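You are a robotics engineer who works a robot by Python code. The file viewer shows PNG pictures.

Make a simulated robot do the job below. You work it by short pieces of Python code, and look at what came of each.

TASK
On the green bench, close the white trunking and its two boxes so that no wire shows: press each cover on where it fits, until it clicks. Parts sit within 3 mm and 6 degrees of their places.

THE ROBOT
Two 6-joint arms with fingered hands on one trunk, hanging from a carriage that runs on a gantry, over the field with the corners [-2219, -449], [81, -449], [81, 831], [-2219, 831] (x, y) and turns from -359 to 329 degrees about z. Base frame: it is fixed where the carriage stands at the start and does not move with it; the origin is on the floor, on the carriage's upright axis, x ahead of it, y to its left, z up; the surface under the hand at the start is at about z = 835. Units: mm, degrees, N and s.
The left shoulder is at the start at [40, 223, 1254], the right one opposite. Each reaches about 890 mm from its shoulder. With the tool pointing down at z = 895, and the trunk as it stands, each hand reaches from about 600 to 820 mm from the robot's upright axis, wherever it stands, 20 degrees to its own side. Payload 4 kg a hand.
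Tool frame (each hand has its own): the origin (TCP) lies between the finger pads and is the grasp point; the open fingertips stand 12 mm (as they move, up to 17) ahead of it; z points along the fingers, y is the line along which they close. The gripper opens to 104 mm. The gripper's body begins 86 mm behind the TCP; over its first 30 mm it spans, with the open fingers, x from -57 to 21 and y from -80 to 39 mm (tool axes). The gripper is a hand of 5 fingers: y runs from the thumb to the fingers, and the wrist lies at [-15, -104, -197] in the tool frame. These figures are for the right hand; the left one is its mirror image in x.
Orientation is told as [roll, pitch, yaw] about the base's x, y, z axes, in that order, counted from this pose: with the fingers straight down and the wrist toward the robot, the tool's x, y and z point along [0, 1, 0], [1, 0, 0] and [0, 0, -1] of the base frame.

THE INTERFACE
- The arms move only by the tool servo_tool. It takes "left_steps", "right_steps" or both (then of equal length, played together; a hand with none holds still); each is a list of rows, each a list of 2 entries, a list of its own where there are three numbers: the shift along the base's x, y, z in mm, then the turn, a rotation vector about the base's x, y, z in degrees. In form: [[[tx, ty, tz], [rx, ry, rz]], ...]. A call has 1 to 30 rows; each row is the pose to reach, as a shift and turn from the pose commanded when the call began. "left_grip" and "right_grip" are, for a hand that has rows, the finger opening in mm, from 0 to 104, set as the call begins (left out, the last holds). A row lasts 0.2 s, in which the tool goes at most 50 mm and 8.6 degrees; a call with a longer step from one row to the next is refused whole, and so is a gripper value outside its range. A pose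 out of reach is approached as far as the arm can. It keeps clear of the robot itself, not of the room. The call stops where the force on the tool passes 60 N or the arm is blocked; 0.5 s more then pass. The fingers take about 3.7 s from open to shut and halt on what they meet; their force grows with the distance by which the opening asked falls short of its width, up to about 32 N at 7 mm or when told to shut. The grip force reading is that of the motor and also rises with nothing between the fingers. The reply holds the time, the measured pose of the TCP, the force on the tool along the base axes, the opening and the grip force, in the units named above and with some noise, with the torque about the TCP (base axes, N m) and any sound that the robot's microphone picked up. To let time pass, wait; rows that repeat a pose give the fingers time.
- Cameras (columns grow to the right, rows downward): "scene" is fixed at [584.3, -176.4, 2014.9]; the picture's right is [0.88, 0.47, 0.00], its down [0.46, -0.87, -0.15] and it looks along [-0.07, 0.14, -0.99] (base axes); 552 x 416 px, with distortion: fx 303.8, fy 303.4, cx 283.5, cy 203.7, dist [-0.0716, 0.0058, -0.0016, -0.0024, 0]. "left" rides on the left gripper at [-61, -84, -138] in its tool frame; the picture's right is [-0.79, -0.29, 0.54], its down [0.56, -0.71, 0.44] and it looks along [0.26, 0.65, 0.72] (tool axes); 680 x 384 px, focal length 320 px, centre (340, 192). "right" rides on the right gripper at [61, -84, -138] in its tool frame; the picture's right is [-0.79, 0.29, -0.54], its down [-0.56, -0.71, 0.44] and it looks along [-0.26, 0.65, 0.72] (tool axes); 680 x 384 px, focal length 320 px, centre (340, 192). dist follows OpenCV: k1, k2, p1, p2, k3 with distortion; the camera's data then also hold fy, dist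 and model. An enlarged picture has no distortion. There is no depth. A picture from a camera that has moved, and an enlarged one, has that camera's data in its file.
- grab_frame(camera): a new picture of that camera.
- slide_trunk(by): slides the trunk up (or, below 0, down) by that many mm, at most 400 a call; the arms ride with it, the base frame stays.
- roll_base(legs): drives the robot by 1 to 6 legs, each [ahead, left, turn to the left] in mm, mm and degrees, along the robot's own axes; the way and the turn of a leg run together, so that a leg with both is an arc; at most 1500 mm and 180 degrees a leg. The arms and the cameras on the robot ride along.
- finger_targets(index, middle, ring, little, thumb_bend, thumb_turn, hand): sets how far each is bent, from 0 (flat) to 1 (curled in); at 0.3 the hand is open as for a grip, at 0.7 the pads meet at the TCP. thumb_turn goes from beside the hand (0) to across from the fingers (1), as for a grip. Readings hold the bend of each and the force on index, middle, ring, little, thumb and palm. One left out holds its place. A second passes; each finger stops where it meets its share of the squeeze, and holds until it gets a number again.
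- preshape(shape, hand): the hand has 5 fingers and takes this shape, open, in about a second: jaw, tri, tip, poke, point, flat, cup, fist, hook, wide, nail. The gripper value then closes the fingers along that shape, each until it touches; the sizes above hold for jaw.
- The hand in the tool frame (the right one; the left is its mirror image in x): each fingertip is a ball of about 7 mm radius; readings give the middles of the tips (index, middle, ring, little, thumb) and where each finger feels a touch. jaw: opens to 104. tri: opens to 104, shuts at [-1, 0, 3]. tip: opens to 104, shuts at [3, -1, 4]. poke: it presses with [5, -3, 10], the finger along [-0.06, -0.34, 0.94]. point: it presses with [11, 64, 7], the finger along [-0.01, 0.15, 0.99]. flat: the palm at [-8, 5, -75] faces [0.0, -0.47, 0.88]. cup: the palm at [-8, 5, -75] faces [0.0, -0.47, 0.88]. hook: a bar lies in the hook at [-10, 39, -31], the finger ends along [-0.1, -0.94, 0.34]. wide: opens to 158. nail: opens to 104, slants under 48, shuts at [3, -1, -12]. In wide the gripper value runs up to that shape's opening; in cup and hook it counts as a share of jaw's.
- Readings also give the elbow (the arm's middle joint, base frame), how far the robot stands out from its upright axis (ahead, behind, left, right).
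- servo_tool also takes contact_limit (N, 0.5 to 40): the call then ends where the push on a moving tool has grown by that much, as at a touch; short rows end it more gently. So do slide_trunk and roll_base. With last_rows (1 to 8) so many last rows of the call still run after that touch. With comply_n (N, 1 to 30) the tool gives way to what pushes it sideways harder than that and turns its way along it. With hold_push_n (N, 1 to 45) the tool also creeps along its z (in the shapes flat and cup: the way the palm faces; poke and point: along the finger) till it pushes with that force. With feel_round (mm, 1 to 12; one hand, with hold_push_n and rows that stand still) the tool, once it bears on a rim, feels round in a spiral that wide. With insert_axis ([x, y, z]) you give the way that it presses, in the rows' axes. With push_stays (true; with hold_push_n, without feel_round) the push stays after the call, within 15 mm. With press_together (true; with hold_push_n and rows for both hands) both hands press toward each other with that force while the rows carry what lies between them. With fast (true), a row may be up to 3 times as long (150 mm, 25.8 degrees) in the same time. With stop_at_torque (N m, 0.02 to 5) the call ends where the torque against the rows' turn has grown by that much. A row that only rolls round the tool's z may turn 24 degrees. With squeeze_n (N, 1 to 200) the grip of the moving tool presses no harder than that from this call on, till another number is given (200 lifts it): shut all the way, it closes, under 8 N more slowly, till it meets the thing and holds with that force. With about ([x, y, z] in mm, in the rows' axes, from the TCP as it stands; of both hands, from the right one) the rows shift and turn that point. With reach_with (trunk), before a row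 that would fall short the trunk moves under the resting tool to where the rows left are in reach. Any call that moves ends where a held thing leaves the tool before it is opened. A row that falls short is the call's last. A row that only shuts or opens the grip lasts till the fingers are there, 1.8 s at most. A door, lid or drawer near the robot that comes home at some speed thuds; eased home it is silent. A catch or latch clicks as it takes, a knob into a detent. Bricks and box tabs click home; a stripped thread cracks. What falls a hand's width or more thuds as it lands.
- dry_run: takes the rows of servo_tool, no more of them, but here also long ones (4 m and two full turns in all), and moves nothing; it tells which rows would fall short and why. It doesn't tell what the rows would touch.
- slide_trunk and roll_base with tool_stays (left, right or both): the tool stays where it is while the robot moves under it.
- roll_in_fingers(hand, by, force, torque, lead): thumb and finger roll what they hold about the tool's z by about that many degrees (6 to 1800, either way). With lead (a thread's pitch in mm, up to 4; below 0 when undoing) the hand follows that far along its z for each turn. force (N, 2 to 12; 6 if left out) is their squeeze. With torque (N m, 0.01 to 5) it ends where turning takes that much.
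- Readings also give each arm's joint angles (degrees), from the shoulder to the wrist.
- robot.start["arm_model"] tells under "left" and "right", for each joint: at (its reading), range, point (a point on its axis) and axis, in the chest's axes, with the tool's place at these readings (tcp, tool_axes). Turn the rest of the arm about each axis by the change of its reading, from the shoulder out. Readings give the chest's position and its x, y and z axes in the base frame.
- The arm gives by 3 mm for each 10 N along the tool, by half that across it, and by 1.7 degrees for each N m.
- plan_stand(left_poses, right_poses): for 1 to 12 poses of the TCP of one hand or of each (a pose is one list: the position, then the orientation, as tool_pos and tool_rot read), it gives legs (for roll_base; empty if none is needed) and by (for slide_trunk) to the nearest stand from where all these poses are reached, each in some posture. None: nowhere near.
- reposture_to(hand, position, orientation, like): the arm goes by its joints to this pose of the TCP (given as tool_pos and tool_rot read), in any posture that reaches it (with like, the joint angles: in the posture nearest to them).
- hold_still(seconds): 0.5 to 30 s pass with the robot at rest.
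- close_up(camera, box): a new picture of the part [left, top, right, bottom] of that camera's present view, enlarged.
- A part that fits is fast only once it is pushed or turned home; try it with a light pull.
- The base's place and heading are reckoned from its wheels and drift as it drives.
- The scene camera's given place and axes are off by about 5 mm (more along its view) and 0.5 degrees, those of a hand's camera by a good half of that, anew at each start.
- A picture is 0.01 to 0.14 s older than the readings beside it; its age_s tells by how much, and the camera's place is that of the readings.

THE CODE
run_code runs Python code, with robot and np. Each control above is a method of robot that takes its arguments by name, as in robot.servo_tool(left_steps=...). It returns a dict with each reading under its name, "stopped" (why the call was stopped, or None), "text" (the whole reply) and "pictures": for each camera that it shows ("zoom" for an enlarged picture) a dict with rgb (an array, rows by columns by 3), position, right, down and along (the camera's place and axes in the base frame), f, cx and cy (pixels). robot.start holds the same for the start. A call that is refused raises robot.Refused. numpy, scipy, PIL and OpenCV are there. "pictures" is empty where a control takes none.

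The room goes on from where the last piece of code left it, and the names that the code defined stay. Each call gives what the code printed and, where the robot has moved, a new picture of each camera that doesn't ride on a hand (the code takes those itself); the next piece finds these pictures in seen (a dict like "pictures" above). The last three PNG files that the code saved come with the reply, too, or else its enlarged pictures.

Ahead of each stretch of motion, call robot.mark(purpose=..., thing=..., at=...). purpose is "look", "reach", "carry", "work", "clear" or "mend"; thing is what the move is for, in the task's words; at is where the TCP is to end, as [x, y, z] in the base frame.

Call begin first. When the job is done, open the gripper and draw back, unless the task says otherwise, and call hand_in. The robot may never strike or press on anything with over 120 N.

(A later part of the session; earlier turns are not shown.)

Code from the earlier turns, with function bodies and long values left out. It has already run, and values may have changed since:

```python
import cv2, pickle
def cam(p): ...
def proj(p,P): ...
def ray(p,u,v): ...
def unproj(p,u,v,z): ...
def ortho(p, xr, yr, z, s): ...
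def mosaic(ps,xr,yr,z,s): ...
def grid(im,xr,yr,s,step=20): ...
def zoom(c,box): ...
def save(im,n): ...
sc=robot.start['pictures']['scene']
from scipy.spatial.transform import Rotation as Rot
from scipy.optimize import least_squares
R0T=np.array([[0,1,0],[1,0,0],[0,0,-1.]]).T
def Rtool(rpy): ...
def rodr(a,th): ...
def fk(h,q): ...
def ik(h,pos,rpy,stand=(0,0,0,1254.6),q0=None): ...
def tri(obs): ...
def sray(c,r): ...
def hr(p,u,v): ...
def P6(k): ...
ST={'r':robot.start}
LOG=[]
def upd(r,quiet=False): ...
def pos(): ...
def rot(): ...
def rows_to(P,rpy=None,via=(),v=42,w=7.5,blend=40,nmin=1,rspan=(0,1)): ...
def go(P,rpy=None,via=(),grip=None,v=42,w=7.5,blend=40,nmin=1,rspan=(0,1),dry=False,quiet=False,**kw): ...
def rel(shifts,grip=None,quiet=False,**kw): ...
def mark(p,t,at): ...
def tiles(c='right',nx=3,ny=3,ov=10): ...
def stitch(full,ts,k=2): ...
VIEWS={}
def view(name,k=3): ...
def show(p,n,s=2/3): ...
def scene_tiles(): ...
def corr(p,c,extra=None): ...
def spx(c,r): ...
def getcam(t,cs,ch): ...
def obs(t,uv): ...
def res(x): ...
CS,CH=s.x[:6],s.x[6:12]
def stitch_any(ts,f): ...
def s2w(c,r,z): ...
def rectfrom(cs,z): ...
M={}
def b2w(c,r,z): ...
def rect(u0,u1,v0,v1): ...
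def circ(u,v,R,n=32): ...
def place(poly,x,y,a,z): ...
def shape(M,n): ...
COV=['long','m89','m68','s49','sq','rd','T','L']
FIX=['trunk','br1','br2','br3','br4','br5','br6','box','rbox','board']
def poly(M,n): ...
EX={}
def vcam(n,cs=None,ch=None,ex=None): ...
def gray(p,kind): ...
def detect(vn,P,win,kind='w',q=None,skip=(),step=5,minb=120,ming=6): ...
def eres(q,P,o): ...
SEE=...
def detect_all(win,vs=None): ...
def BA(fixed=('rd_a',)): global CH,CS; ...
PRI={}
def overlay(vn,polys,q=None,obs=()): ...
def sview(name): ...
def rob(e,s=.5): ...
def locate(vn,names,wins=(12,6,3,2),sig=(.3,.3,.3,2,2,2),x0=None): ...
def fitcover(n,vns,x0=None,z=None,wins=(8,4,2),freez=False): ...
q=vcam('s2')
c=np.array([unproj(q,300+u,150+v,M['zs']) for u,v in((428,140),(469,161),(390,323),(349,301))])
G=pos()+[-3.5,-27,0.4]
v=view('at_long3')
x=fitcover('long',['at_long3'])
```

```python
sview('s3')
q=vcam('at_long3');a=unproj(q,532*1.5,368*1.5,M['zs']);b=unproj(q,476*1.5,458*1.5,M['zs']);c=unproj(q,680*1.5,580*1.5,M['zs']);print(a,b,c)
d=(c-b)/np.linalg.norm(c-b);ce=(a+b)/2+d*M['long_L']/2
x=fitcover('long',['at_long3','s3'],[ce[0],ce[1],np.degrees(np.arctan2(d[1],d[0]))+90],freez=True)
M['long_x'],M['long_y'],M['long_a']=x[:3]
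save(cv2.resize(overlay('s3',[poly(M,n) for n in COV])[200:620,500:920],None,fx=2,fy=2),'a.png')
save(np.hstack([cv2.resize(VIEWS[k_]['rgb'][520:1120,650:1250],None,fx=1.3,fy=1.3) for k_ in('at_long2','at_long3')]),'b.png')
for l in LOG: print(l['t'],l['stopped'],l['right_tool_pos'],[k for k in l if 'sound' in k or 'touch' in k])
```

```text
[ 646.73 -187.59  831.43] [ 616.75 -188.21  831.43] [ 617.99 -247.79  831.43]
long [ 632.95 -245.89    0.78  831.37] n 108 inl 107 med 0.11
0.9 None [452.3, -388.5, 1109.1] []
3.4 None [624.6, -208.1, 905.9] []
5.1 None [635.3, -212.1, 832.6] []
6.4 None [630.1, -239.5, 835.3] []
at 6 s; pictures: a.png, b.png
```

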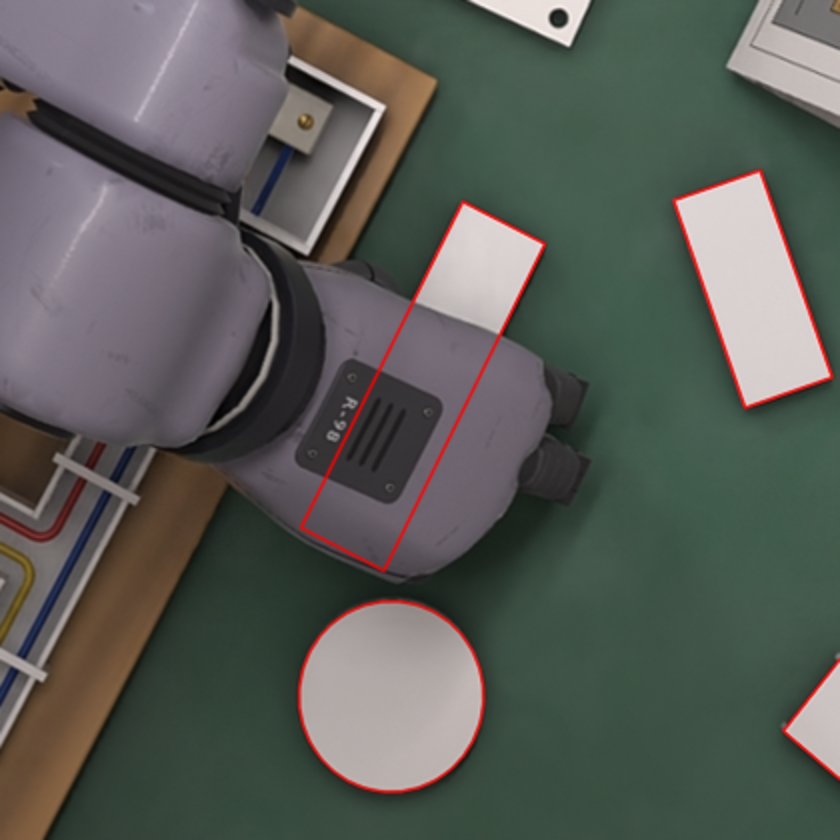

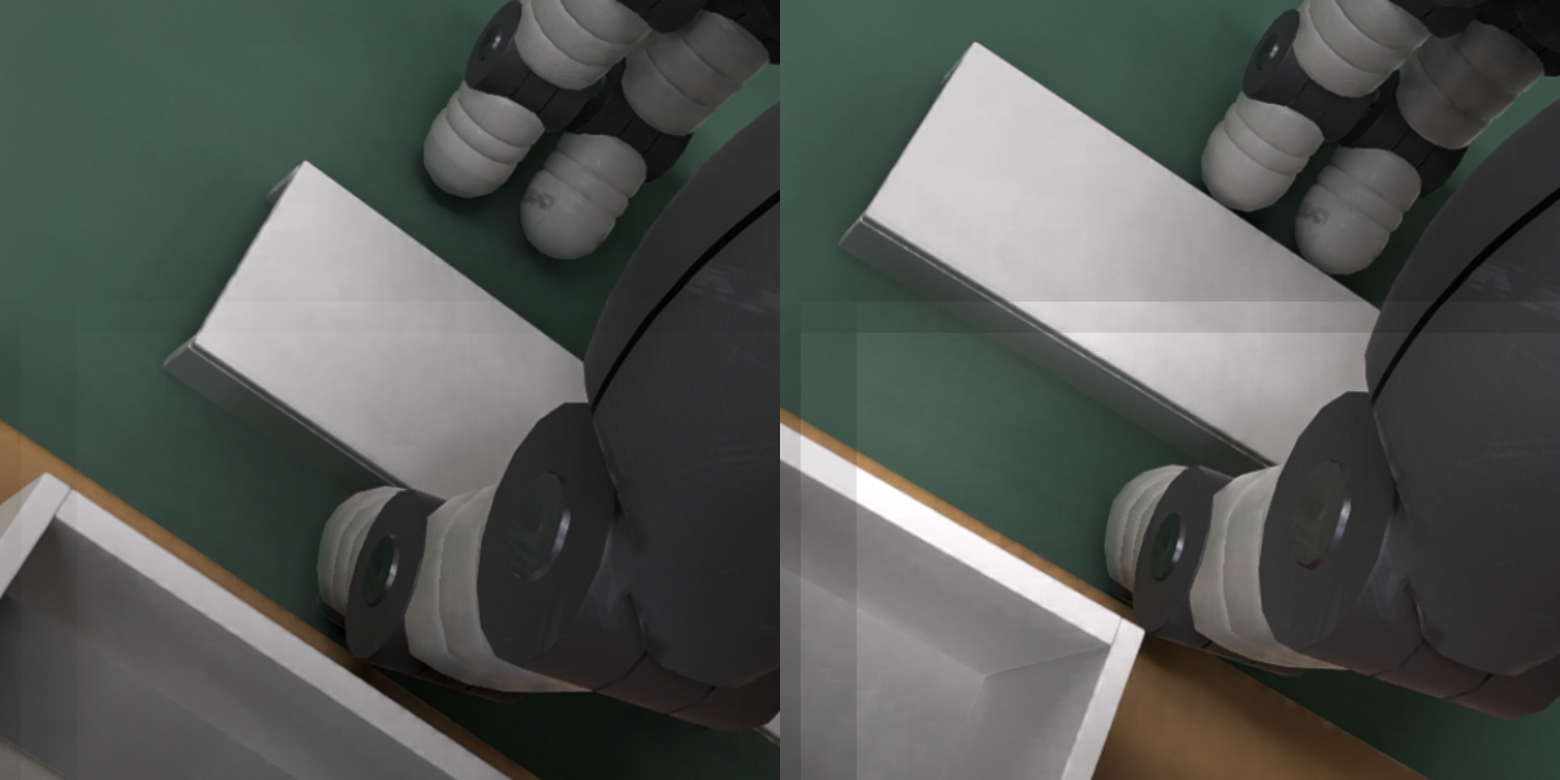

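```python
mark('reach','long straight cover',pos()+[0,0,-4])
rel([[0,0,-1.5],[0,0,-3],[0,0,-4],[0,0,-4],[0,0,-4]],contact_limit=2.5)
v=view('at_long4');locate('at_long4',['m68','T','rd','box','board'])
x=fitcover('long',['at_long4'])
save(cv2.resize(v['rgb'][520:1120,650:1250],None,fx=1.3,fy=1.3),'b.png')
```

```text
t: 7.6
right_tool_pos: [629.9, -239.0, 831.9]
right_tool_rot: [-0.1, -0.1, 1.5]
right_wrist_force: [-0.1, 0.8, 0.1]
right_mean force: [-0.51, 0.12, 1.52]
right_wrist_torque: [0.01, -0.03, -0.01]
right_opening: 39.2
right_grasp_force: 0.0
right_bend: [0.55, 0.55, 0.95, 0.96, 0.54, 1.0]
right_finger forces: [0.0, 1.4, 0.0, 0.0, 0.1, 0.0]
right_fingertips: [[8.2, 25.9, 3.8], [-9.8, 25.7, 4.1], [-26.4, -8.3, -56.0], [-41.7, -10.2, -62.0], [-0.2, -27.3, 3.6]]
right_touch: [-, [-10.3, 24.5, 12.3], -, -, -]
right_joint angles: [26.9, -4.1, 0.0, 81.3, -3.4, -71.1, -0.7]
right_elbow: [220.3, -199.9, 964.0]
right joints allow a turn about the tool's z of: [110.0, -90.0]
robot x, y, heading: [1.7, -0.7, 0.2]
stands out: [693.0, 94.0, 487.0, 300.0]
chest position: [-0.6, 0.8, 1254.6]
at_long4 ex [ 0.13 -0.02 -0.01  1.02 -0.17  0.15] n 397 inl 393 med 0.14 true tcp [ 630.92 -239.17  832.05] [ 0.03 -0.12  1.49]
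long [ 632.92 -245.89    0.77  831.43] n 79 inl 78 med 0.17
at 8 s; pictures: scene, b.png
```

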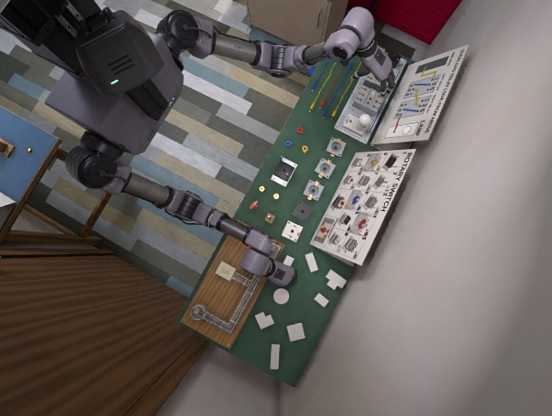

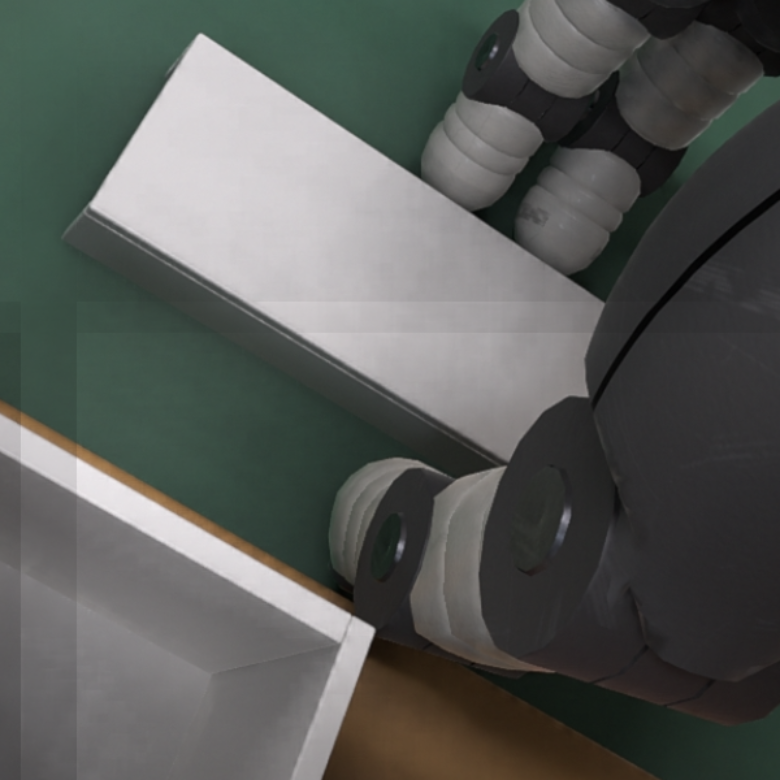

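```python
rel([[0.5,0,0.8]]*3,grip=0,squeeze_n=16)
v=view('held_long');locate('held_long',['m68','T','rd','box','board'])
x=fitcover('long',['held_long'],wins=(16,8,4,2),freez=True)
save(cv2.resize(v['rgb'][520:1120,650:1250],None,fx=1.3,fy=1.3),'b.png')
```

```text
t: 9.5
right_tool_pos: [630.0, -239.0, 831.5]
right_tool_rot: [-0.1, 0.0, 1.5]
right_wrist_force: [-0.3, 0.8, 2.4]
right_mean force: [-0.76, -0.01, 1.9]
right_wrist_torque: [0.01, 0.08, 0.01]
right_opening: 26.5
right_grasp_force: 16.1
right_bend: [0.62, 0.62, 1.0, 1.0, 0.58, 1.0]
right_finger forces: [6.9, 7.6, 0.1, 0.1, 15.9, 0.1]
right_fingertips: [[7.2, 18.0, 3.0], [-10.3, 18.0, 3.3], [-26.7, -6.8, -63.2], [-42.0, -9.1, -66.9], [0.1, -22.1, 2.0]]
right_touch: [[6.7, 13.9, 3.2], [-9.5, 13.0, 2.3], -, -, [0.5, -16.7, 2.8]]
right_joint angles: [26.9, -4.0, 0.0, 81.2, -3.4, -71.1, -0.7]
right_elbow: [220.3, -199.9, 964.0]
right joints allow a turn about the tool's z of: [110.0, -90.0]
robot x, y, heading: [1.7, -0.7, 0.2]
stands out: [687.0, 94.0, 487.0, 300.0]
chest position: [-0.7, 0.8, 1254.6]
held_long ex [ 0.13 -0.03 -0.    1.12 -0.14  0.11] n 400 inl 397 med 0.14 true tcp [ 631.12 -239.14  831.61] [ 0.03 -0.03  1.5 ]
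long [ 629.21 -245.99   -1.16  831.09] n 73 inl 68 med 0.1
at 10 s; pictures: scene, b.png
```

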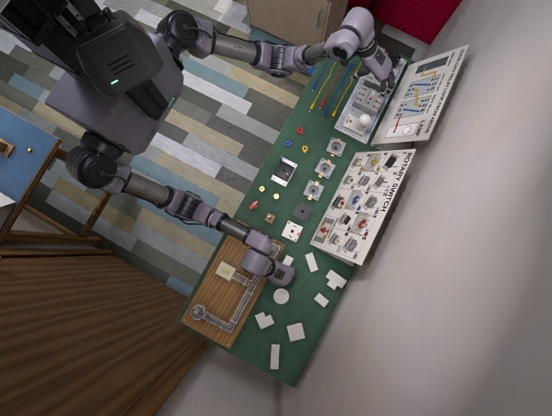

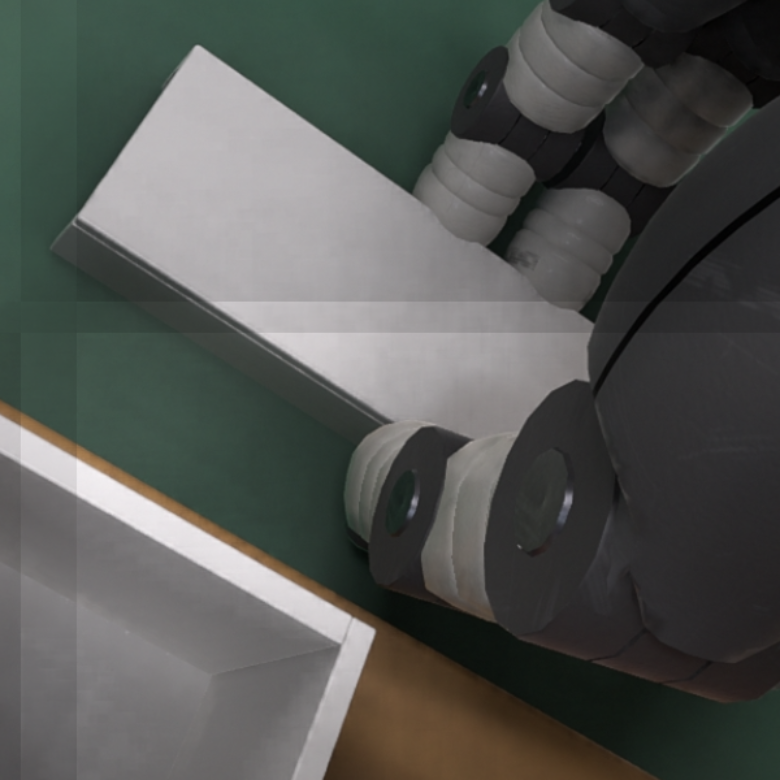

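```python
def toolT(vn):
    p=VIEWS[vn];e=EX.get(vn,np.zeros(6));return Rot.from_rotvec(e[:3],degrees=True).as_matrix()@Rtool(p['tr']),p['tp']+e[3:]
def Rz(a): return Rot.from_euler('z',a,degrees=True).as_matrix()
HELD={}
def sethold(n,vn,x):
    R,t=toolT(vn);HELD.update(n=n,R=R.T@Rz(x[2]),t=R.T@(np.array([x[0],x[1],x[3]])-t));print('in tool',HELD['t'])
def target(n):
    vL=M['vL'];d=M['db']+M['tb']/2
    u,v,a,z={'long':(0,vL/2,0,M['zbr']),'m89':(0,(d+M['vbox']-M['Wbox']/2)/2,0,M['zbr']),'m68':((M['ubr']-M['db'])/2,vL,90,M['zbr']),
     's49':(-d-.55-M['s49_L']/2,0,90,M['zbr']),'T':(0,0,0,M['zbr']+2.3),'L':(0,vL,0,M['zbr']+2.3),'sq':(0,M['vbox'],0,M['zbox']+2),'rd':(M['urd'],vL,0,M['zbox']+2)}[n]
    return place([(u,v)],M['bx'],M['by'],M['ba'],z)[0],a+M['ba']
def toolfor(n,dz=0,da=0):
    c,a=target(n);R=Rz(a+da)@HELD['R'].T
    return c+[0,0,dz]-R@HELD['t'],Rot.from_matrix(R@R0T.T).as_euler('xyz',degrees=True)
def heldpoly(vn,x=np.zeros(6)):
    R,t=toolT(vn);sh,_=shape(M,HELD['n']);P=np.c_[np.array(sh),np.zeros(len(sh))]
    Rc=R@HELD['R']@Rot.from_rotvec(x[:3],degrees=True).as_matrix();c=t+R@(HELD['t']+x[3:])
    return P@Rc.T+c,Rc,c
def fitheld(vn,wins=(10,5,2),sig=(.5,.5,1,.7,.7,.3),da=0):
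    x=np.zeros(6);q=vcam(vn)
    for win in wins:
        o=detect(vn,heldpoly(vn,x)[0],win,minb=100,step=3)
        def f(x):
            f.e=eres(q,heldpoly(vn,x)[0],o);return np.r_[rob(f.e,win/4),x/sig]
        x=least_squares(f,x).x
    P,Rc,c=heldpoly(vn,x);HELD['R']=HELD['R']@Rot.from_rotvec(x[:3],degrees=True).as_matrix();HELD['t']=HELD['t']+x[3:]
    tc,ta=target(HELD['n']);er=Rot.from_matrix(Rc@Rz(ta+da).T).as_rotvec(degrees=True)
    print('held change',x,'n',len(f.e),'inl',int((np.abs(f.e)<.7).sum()),'| cover minus target',c-tc,'rot',er)
    return c-tc,er
def view(name,k=3):
    p=stitch_any(tiles(),320.4*k);p['tp']=pos();p['tr']=rot();p['tips']=np.array(ST['r']['right_fingertips']);VIEWS[name]=p;return p
def rows_to(P,rpy=None,via=(),v=42,w=7.5,blend=40,nmin=1,rspan=(0,1)):
    p0=pos();Ra=Rtool(rot());Rb=Ra if rpy is None else Rtool(rpy)
    rv=Rot.from_matrix(Rb@Ra.T).as_rotvec(degrees=True)
    W=[p0]+[np.array(x,float) for x in via]+[np.array(P,float)]
    pts=[W[0]]
    for i in range(1,len(W)-1):
        a,b,c=W[i-1],W[i],W[i+1];la=np.linalg.norm(b-a);lc=np.linalg.norm(c-b)
        A=b+(a-b)/la*min(blend,la*.5);C=b+(c-b)/lc*min(blend,lc*.5)
        for t in np.linspace(0,1,12): pts.append((1-t)**2*A+2*t*(1-t)*b+t*t*C)
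    pts.append(W[-1]);pts=np.array(pts)
    s=np.r_[0,np.cumsum(np.linalg.norm(np.diff(pts,axis=0),axis=1)+1e-9)];Lh=s[-1]
    for n in range(nmin,31):
        t=(np.arange(n)+.5);vel=np.minimum(1,np.minimum(t/2.5+.05,((n-t)/4)**1.5));u=np.cumsum(vel)/vel.sum()
        ur=np.clip((u-rspan[0])/(rspan[1]-rspan[0]),0,1)
        if np.diff(np.r_[0,u]).max()*Lh<=v and np.diff(np.r_[0,ur]).max()*np.linalg.norm(rv)<=w: break
    return [[[float(np.interp(a*Lh,s,pts[:,j])-p0[j]) for j in range(3)],[float(x) for x in rv*b]] for a,b in zip(u,ur)]
sethold('long','held_long',x)
P,rpy=toolfor('long',18);print(P,rpy)
mark('carry','long straight cover',toolfor('long')[0])
go(P,rpy,via=[pos()+[0,0,60],P+[0,0,22]],v=36,rspan=(.1,.9))
v=view('h1');ob=locate('h1',['trunk','br1','br2','br3','box','board','rd','m68'])
fitheld('h1')
show(overlay('h1',[poly(M,n) for n in FIX]+[heldpoly('h1')[0]]),'a.png')
```

```text
in tool [-6.8  -2.09  0.51]
[ 554.91 -433.16  871.28] [ 0.03 -0.04  2.48]
t: 12.2
right_tool_pos: [556.4, -434.1, 871.5]
right_tool_rot: [-0.1, -0.2, 1.9]
right_wrist_force: [0.6, -0.5, 0.2]
right_wrist_torque: [0.02, 0.0, -0.05]
right_opening: 26.5
right_grasp_force: 16.0
right_bend: [0.62, 0.62, 1.0, 1.0, 0.58, 1.0]
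right_finger forces: [7.1, 7.5, 0.1, 0.0, 14.6, 0.0]
right_fingertips: [[7.2, 18.0, 3.0], [-10.3, 18.0, 3.3], [-28.1, -5.6, -65.8], [-43.5, -6.9, -70.4], [0.3, -20.2, 2.0]]
right_touch: [[7.0, 14.0, 2.2], [-9.5, 12.6, 3.1], -, -, [-0.5, -16.4, 2.6]]
right_joint angles: [15.9, 29.7, 0.0, 97.2, 29.6, -75.0, 1.8]
right_elbow: [150.0, -393.7, 973.6]
right joints allow a turn about the tool's z of: [130.0, -100.0]
robot x, y, heading: [1.7, -0.7, 0.2]
stands out: [668.0, 94.0, 487.0, 495.0]
chest position: [-0.7, 0.8, 1254.6]
h1 ex [ 0.05  0.02 -0.07 -1.2  -1.91 -0.38] n 426 inl 370 med 0.29 true tcp [ 555.2  -436.01  871.12] [-0.05 -0.18  1.83]
held change [ 0.99 -0.35  0.21  1.31  0.99 -0.19] n 76 inl 70 | cover minus target [ 1.16 -1.49 18.04] rot [ 0.91 -0.5  -0.43]
at 12 s; pictures: scene, a.png
```

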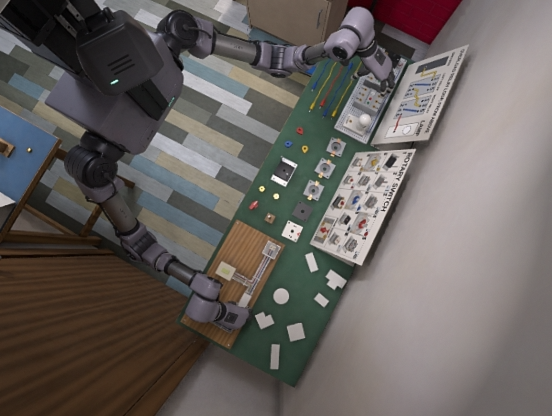

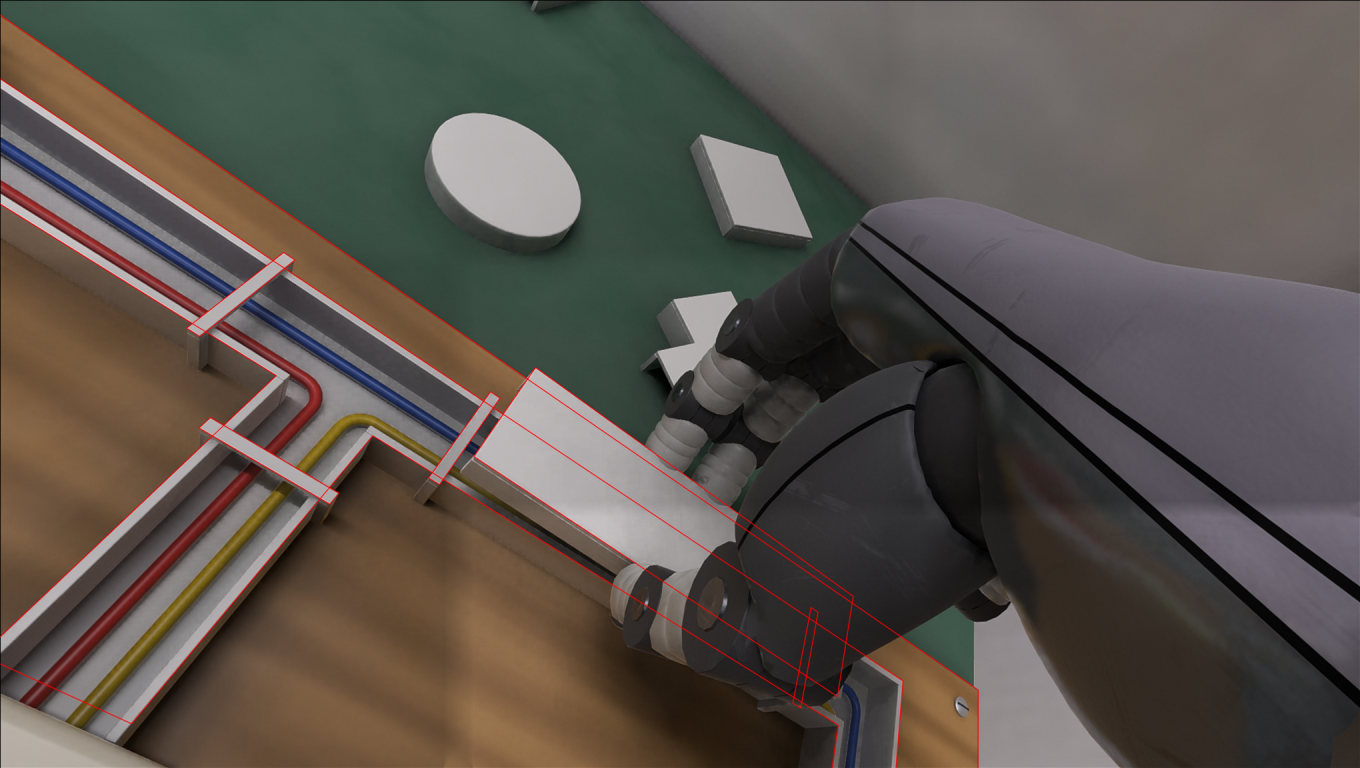

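```python
SEE['s0']=[n for n in SEE['s0'] if n!='long']
for k_ in('start','pre_long'): SEE[k_]=[n for n in SEE[k_] if n!='long']
SEE['h1']=['trunk','br1','br2','br3','board','rd','sq','L'];SEE['held_long']=['m68','T','rd','box','board','s49']
for k_ in SEE:
    VIEWS[k_]['sig']=np.array([.1,.1,.1,.8,.8,.8])
PRI.update(W=(30,.05),Wf=(35.05,.1))
for win in(3,2): detect_all(win);BA()
print({k:round(float(v),2) for k,v in M.items()});print({k:EX[k] for k in SEE if k in EX})
def sview(name,c=None):
    if c is None: ts=scene_tiles()
    else:
        u,v=proj(corr(sc,CS),c);ts=[zoom('scene',[u-46,v-34.5,u+46,v+34.5])]
    p=stitch_any(ts,1800.);p['scene']=True;VIEWS[name]=p;return p
def fitheld(vn,wins=(10,5,2),sig=(.7,.7,1,1,1,.5),da=0,sv=None):
    x=np.zeros(6);vs=[vn]+([sv] if sv else []);qs={v:vcam(v) for v in vs}
    for win in wins:
        ob={v:detect(v,heldpoly(vn,x)[0],win if v==vn else max(2,win/3),minb=90,step=3) for v in vs}
        def f(x):
            P=heldpoly(vn,x)[0];f.e=[eres(qs[v],P,o) for v,o in ob.items() if len(o)];return np.r_[rob(np.concatenate(f.e),win/4),x/sig]
        x=least_squares(f,x).x
    P,Rc,c=heldpoly(vn,x);HELD['R']=HELD['R']@Rot.from_rotvec(x[:3],degrees=True).as_matrix();HELD['t']=HELD['t']+x[3:]
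    tc,ta=target(HELD['n']);er=Rot.from_matrix(Rc@Rz(ta+da).T).as_rotvec(degrees=True)
    print('held change',x,'inl',[(int((np.abs(e)<.7).sum()),len(e)) for e in f.e],'| cover minus target',c-tc,'rot',er)
    HELD['ob']=ob
    return c-tc,er
sview('sh1',target('long')[0]);e,er=fitheld('h1',sv='sh1')
save(cv2.resize(overlay('sh1',[heldpoly('h1')[0]],obs=[HELD['ob']['sh1']]),None,fx=2,fy=2),'a.png')
save(cv2.resize(overlay('h1',[heldpoly('h1')[0],poly(M,'br2')],obs=[HELD['ob']['h1']])[500:1000,560:1200],None,fx=2,fy=2),'b.png')
```

```text
n 4191 med 0.07377313699764702 CS [-0.29  0.46 -0.12 -2.06 -0.74 -9.6 ] CH [-0.11  0.01  0.25  0.06 -0.35 -0.39]
n 4193 med 0.07310982696567139 CS [-0.29  0.46 -0.12 -2.11 -0.78 -9.58] CH [-0.11  0.01  0.25  0.06 -0.34 -0.38]
{'long_x': 632.95, 'long_y': -245.89, 'long_a': 0.78, 'long_L': 116.18, 'm89_x': 752.31, 'm89_y': -545.06, 'm89_a': 24.95, 'm89_L': 90.6, 'm68_x': 711.75, 'm68_y': -167.53, 'm68_a': 46.59, 'm68_L': 69.87, 's49_x': 811.29, 's49_y': -277.18, 's49_a': 78.08, 's49_L': 50.08, 'sq_x': 780.18, 'sq_y': -428.1, 'sq_a': 41.4, 'sq_L': 57.99, 'T_x': 824.75, 'T_y': -179.65, 'T_a': 82.15, 'L_x': 654.61, 'L_y': -455.55, 'L_a': -37.61, 'rd_x': 667.83, 'rd_y': -335.71, 'rd_a': 0.0, 'rd_R': 29.55, 'W': 30.0, 'Wf': 35.02, 'A': 38.09, 'zs': 833.29, 'zf': 836.17, 'zl': 832.65, 'bx': 552.48, 'by': -348.15, 'ba': 0.08, 'zt': 852.51, 'zbr': 854.54, 'zbox': 867.59, 'zboard': 836.71, 'w': 25.01, 'wb': 30.02, 'db': 30.54, 'tb': 2.96, 'vL': -181.13, 'vbox': 150.08, 'Wbox': 53.02, 'urd': -132.2, 'Rbox': 26.66, 'ubr': -104.64, 'bu1': 37.88, 'bv1': 192.03, 'bu0': -178.04, 'bv0': -251.82}
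{'start': array([-0.04,  0.05, -0.01,  0.49, -0.14, -0.65]), 'pre_long': array([ 0.02, -0.03,  0.03, -0.55,  0.69,  0.31]), 'h1': array([-0.02, -0.01, -0.05, -0.54, -1.09, -0.23]), 'held_long': array([ 0.07, -0.01,  0.01,  0.66,  0.55,  0.52])}
held change [ 0.36  0.54  0.38  0.47 -1.4  -1.93] inl [(70, 76), (43, 45)] | cover minus target [ 0.9  -1.57 18.34] rot [ 1.21  0.01 -0.29]
at 12 s; pictures: a.png, b.png
```

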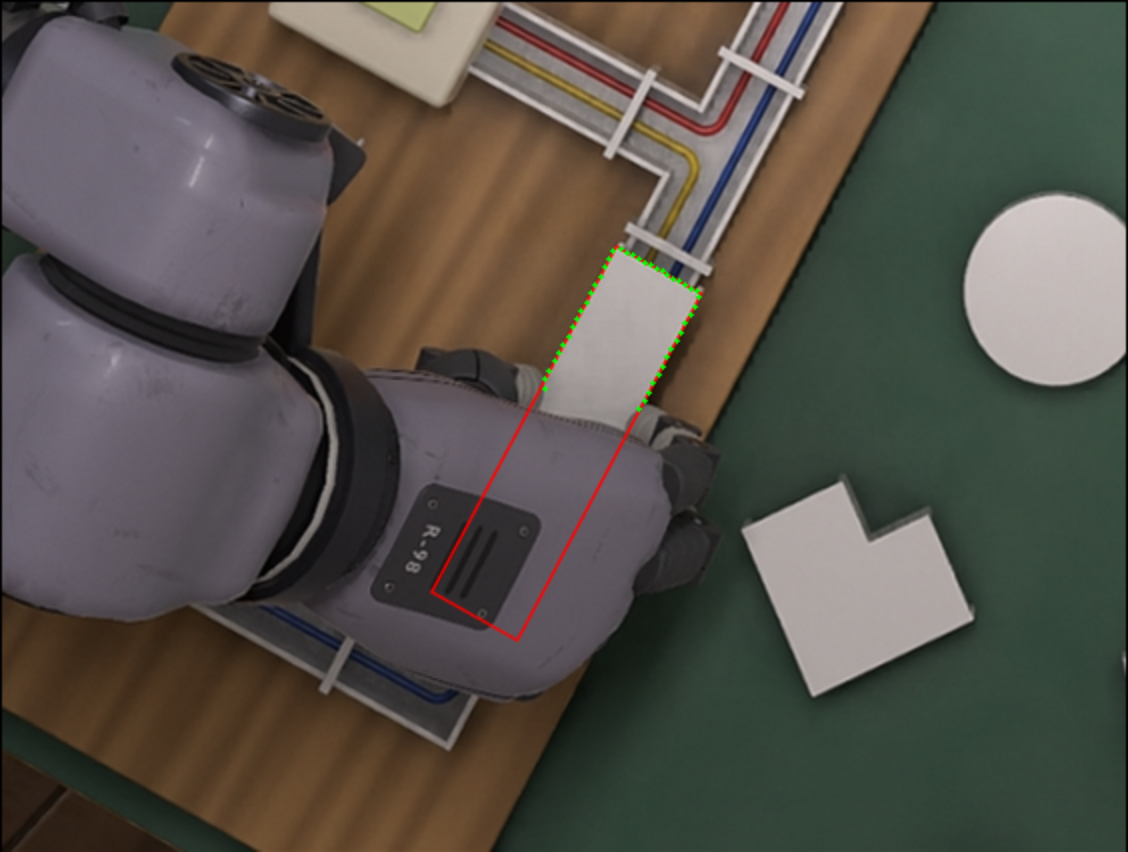

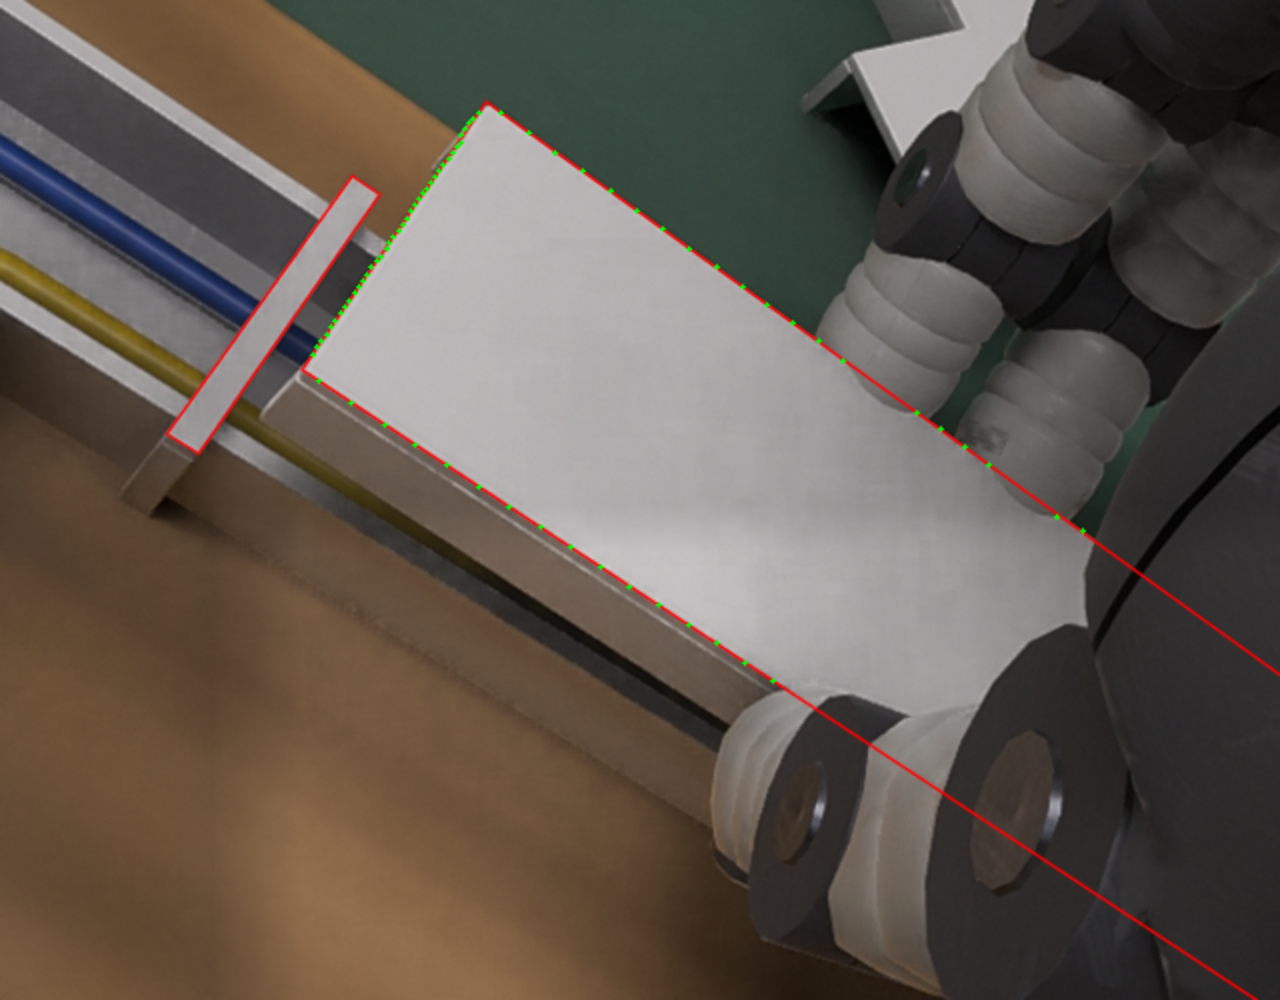

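```python
M['long_L']=116.18*181.13/181.62
def nudge(e,er,dz,n=3,settle=1,**kw):
    d=np.r_[-e[0],-e[1],dz-e[2],-np.array(er)]
    u=[.5-.5*np.cos(np.pi*(i+1)/n) for i in range(n)]+[1]*settle
    return rel([d*a for a in u],**kw)
def brief(r=None):
    r=r or ST['r'];print('\n'.join(l for l in r['text'].split('\n') if not l.startswith(('left_','chest','trunk travel','right_shape','right_bend','right_joint','right joints','robot x','stands','right_elbow','right_fingertips'))))
CNT=[1]
def measure(names,da=0,scene=True,pic=True):
    CNT[0]+=1;vn='h%d'%CNT[0];view(vn);locate(vn,names)
    sv=None
    if scene: sv='s'+vn;sview(sv,target(HELD['n'])[0])
    e,er=fitheld(vn,sv=sv,da=da);ST['vn']=vn
    if pic: save(cv2.resize(overlay(vn,[heldpoly(vn)[0]])[450:1100,500:1400],None,fx=1.4,fy=1.4),'a.png')
    return e,er
NL=['trunk','br1','br2','br3','board','rd','sq','L']
nudge(e,er,10.5,quiet=True);brief()
e,er=measure(NL)
```

```text
t: 13.3
right_tool_pos: [555.1, -432.4, 863.6]
right_tool_rot: [-1.1, -0.1, 2.3]
right_wrist_force: [-0.2, -0.5, -1.2]
right_wrist_torque: [-0.01, -0.02, 0.02]
right_opening: 26.5
right_grasp_force: 16.0
right_finger forces: [7.0, 7.3, 0.0, 0.1, 14.5, 0.0]
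right_touch: [[6.6, 14.0, 3.2], [-10.6, 12.5, 2.9], -, -, [1.0, -15.8, 1.5]]
h2 ex [ 0.01 -0.06 -0.01  1.57  1.17 -0.47] n 622 inl 607 med 0.14 true tcp [ 556.67 -431.23  863.13] [-1.09 -0.16  2.29]
held change [-0.05  0.19  0.1  -2.08 -2.11 -0.5 ] inl [(65, 68), (43, 45)] | cover minus target [-0.27  0.24 10.83] rot [0.2  0.21 0.25]
at 13 s; pictures: scene, a.png
```

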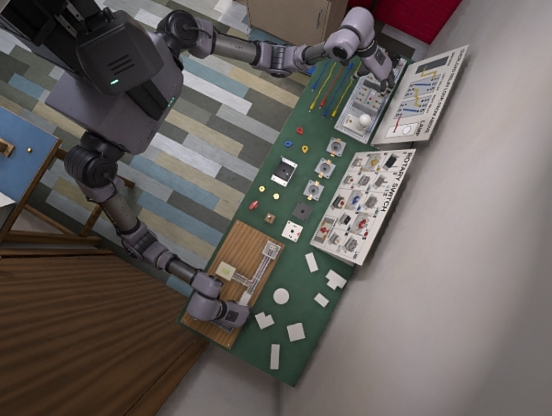

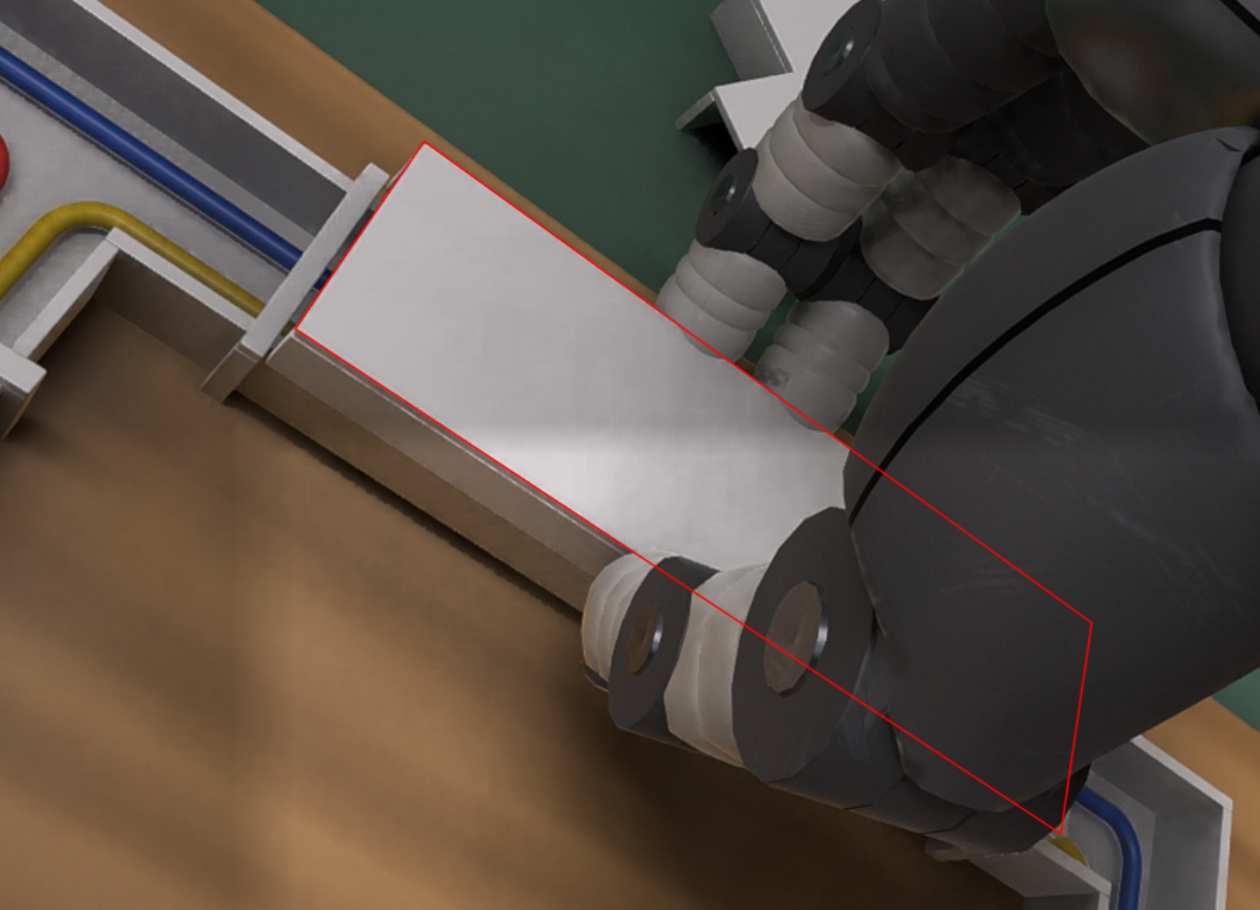

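```python
for k_,p in VIEWS.items():
    if 'tr' in p:
        R=Rtool(p['tr']);print(k_,R.T@(p['position']-p['tp']),100*R.T@p['along'],100*R.T@p['right'])
rel([[.1,-.1,-2,0,0,-.1],[.25,-.2,-4,0,0,-.2],[.25,-.2,-6,0,0,-.2],[.25,-.2,-8,0,0,-.2],[.25,-.2,-10,0,0,-.2],[.25,-.2,-11.5,0,0,-.2]],contact_limit=8,quiet=True);brief()
e,er=measure(NL)
```

```text
pre_long [  61.29  -83.12 -137.41] [-25.76  64.62  71.84] [-78.89  28.88 -54.24]
at_long [  61.53  -83.98 -138.54] [-25.54  64.67  71.88] [-78.92  29.   -54.12]
at_long2 [  61.53  -83.98 -138.54] [-25.54  64.67  71.88] [-78.92  29.   -54.12]
at_long3 [  62.08  -83.86 -136.66] [-25.96  64.6   71.78] [-78.95  28.6  -54.3 ]
at_long4 [  61.98  -83.66 -137.05] [-25.96  64.53  71.84] [-78.95  28.67 -54.27]
held_long [  61.88  -83.8  -137.01] [-25.96  64.59  71.79] [-78.94  28.63 -54.29]
h1 [  62.88  -83.57 -138.2 ] [-25.71  64.67  71.81] [-78.91  28.86 -54.23]
h2 [  60.54  -85.49 -138.74] [-25.63  64.57  71.93] [-78.85  29.07 -54.21]
t: 14.8
right_tool_pos: [555.8, -431.7, 852.5]
right_tool_rot: [-1.1, -0.2, 2.3]
right_wrist_force: [-0.4, 0.5, 1.7]
right_wrist_torque: [-0.01, 0.0, 0.0]
right_opening: 26.4
right_grasp_force: 16.6
right_finger forces: [7.0, 7.6, 0.0, 0.1, 15.0, 0.0]
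right_touch: [[7.4, 14.1, 3.1], [-9.2, 14.1, 3.7], -, -, [-0.1, -16.4, 2.1]]
h3 ex [ 0.02  0.01 -0.13  0.6  -0.37 -0.91] n 634 inl 590 med 0.16 true tcp [ 556.4  -432.07  851.59] [-1.08 -0.19  2.17]
held change [-0.63  0.33 -0.02  0.88  0.82 -0.94] inl [(75, 76), (36, 40)] | cover minus target [0.22 0.35 0.2 ] rot [-0.42  0.51  0.11]
at 15 s; pictures: scene, a.png
```

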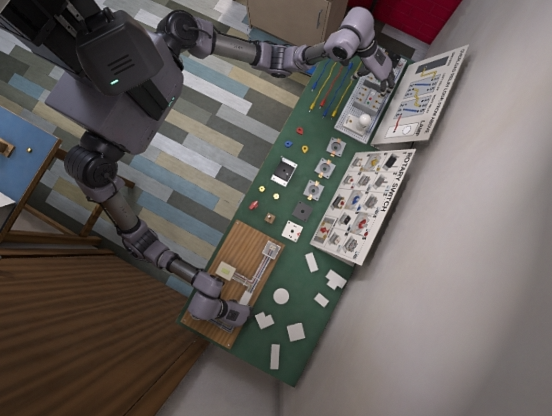

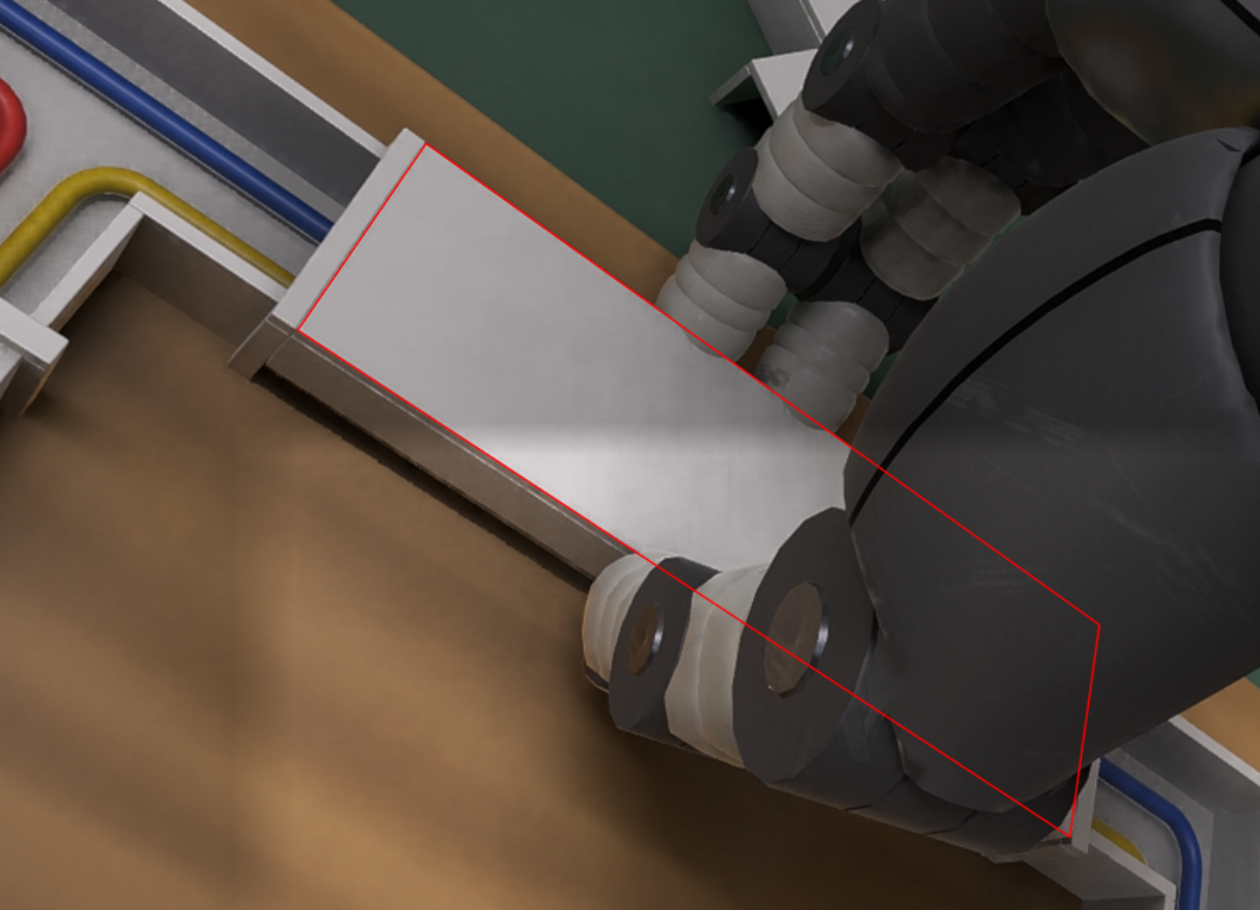

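```python
mark('work','long straight cover',pos()+[0,0,-1])
r=rel([[0,0,0]]*6,hold_push_n=22,quiet=True);brief();print([k for k in r if not k.startswith(('left','right'))])
e,er=measure(NL)
```

```text
t: 16.2
right_tool_pos: [557.8, -432.2, 847.8]
right_tool_rot: [-1.3, -0.4, 2.4]
right_wrist_force: [-4.1, 2.4, 17.8]
right_mean force: [-3.04, 1.03, 14.54]
right_wrist_torque: [-0.04, 0.11, 0.01]
right_opening: 27.7
right_grasp_force: 16.4
right_finger forces: [6.3, 8.6, 0.0, 0.0, 20.0, 0.1]
right_touch: [[7.1, 12.6, 2.5], [-10.5, 10.5, 2.5], -, -, [0.1, -19.4, 3.3]]
heard: snap
['stopped', 'text', 't', 'trunk travel left (down, up)', 'robot x, y, heading', 'stands out', 'chest position', 'chest axes', 'heard', 'pictures']
h4 ex [ 0.02 -0.01 -0.01  0.98  1.14 -1.19] n 640 inl 624 med 0.13 true tcp [ 558.78 -431.06  846.61] [-1.28 -0.41  2.39]
held change [ 0.85 -2.18 -0.05  2.14 -0.37 -1.33] inl [(79, 85), (8, 14)] | cover minus target [ 2.13  3.5  -3.49] rot [ 0.24 -1.89  0.29]
at 16 s; pictures: scene, a.png
```

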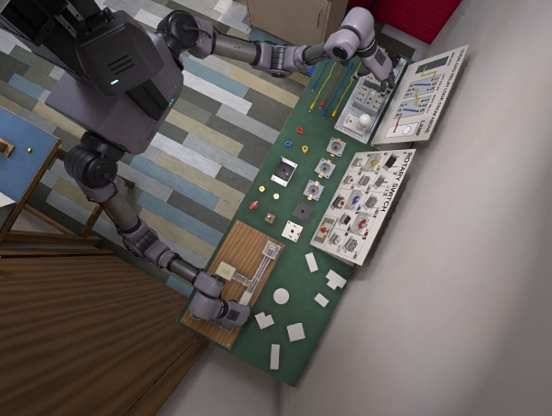

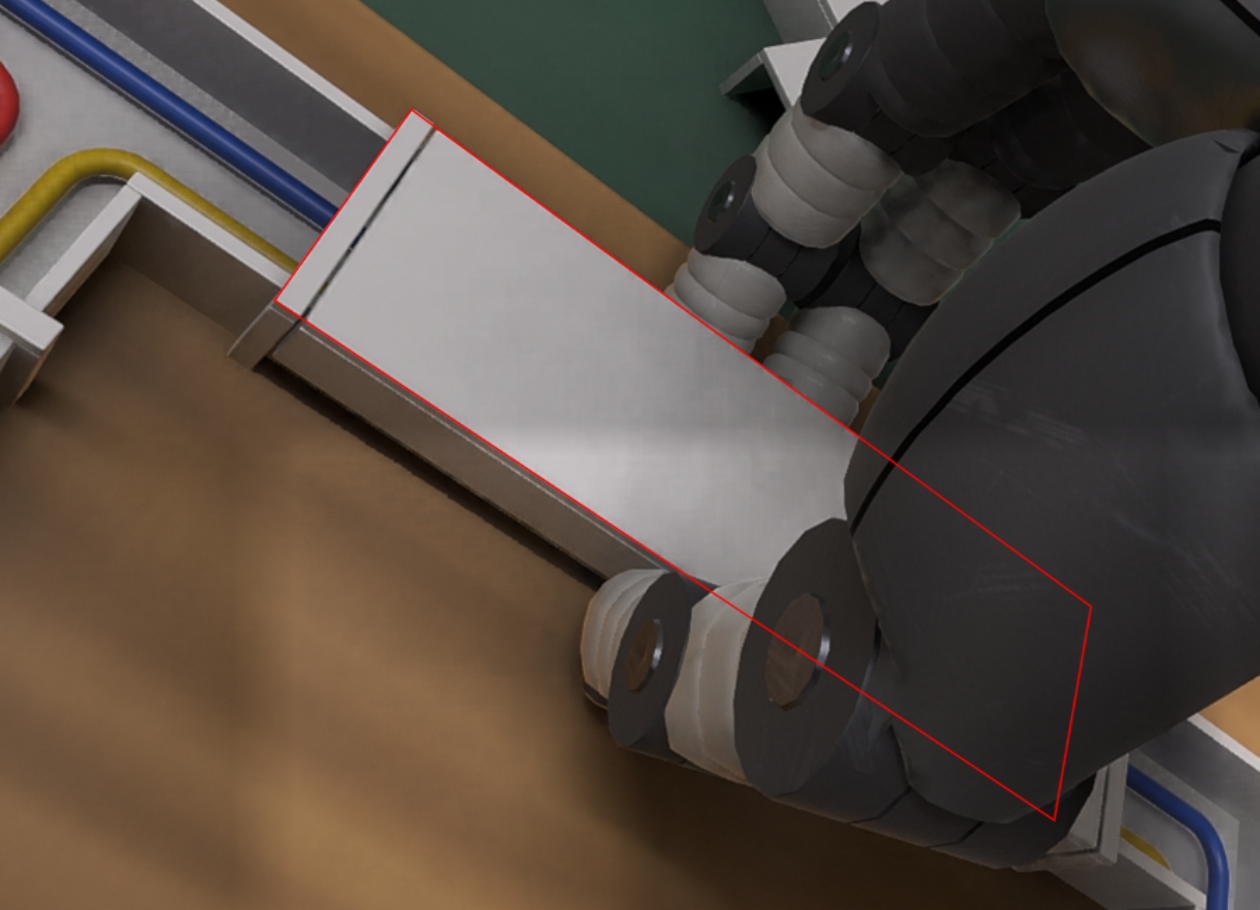

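```python
mark('work','long straight cover',pos()+[0,0,5])
r=rel([[0,0,4],[0,0,8],[0,0,10],[0,0,10],[0,0,10]],quiet=True);brief()
v=view('pull1');save(cv2.resize(v['rgb'][450:1100,500:1400],None,fx=1.4,fy=1.4),'a.png')
```

```text
t: 17.3
right_tool_pos: [557.7, -432.2, 848.1]
right_tool_rot: [-1.3, -0.2, 2.4]
right_wrist_force: [1.2, -1.5, 1.7]
right_mean force: [0.93, -1.17, 1.94]
right_wrist_torque: [-0.01, -0.06, 0.02]
right_opening: 26.2
right_grasp_force: 16.5
right_finger forces: [6.4, 8.6, 0.0, 0.0, 14.2, 0.0]
right_touch: [[6.4, 13.5, 3.1], [-10.1, 12.0, 3.2], -, -, [-1.3, -17.8, 1.7]]
at 17 s; pictures: scene, a.png
```

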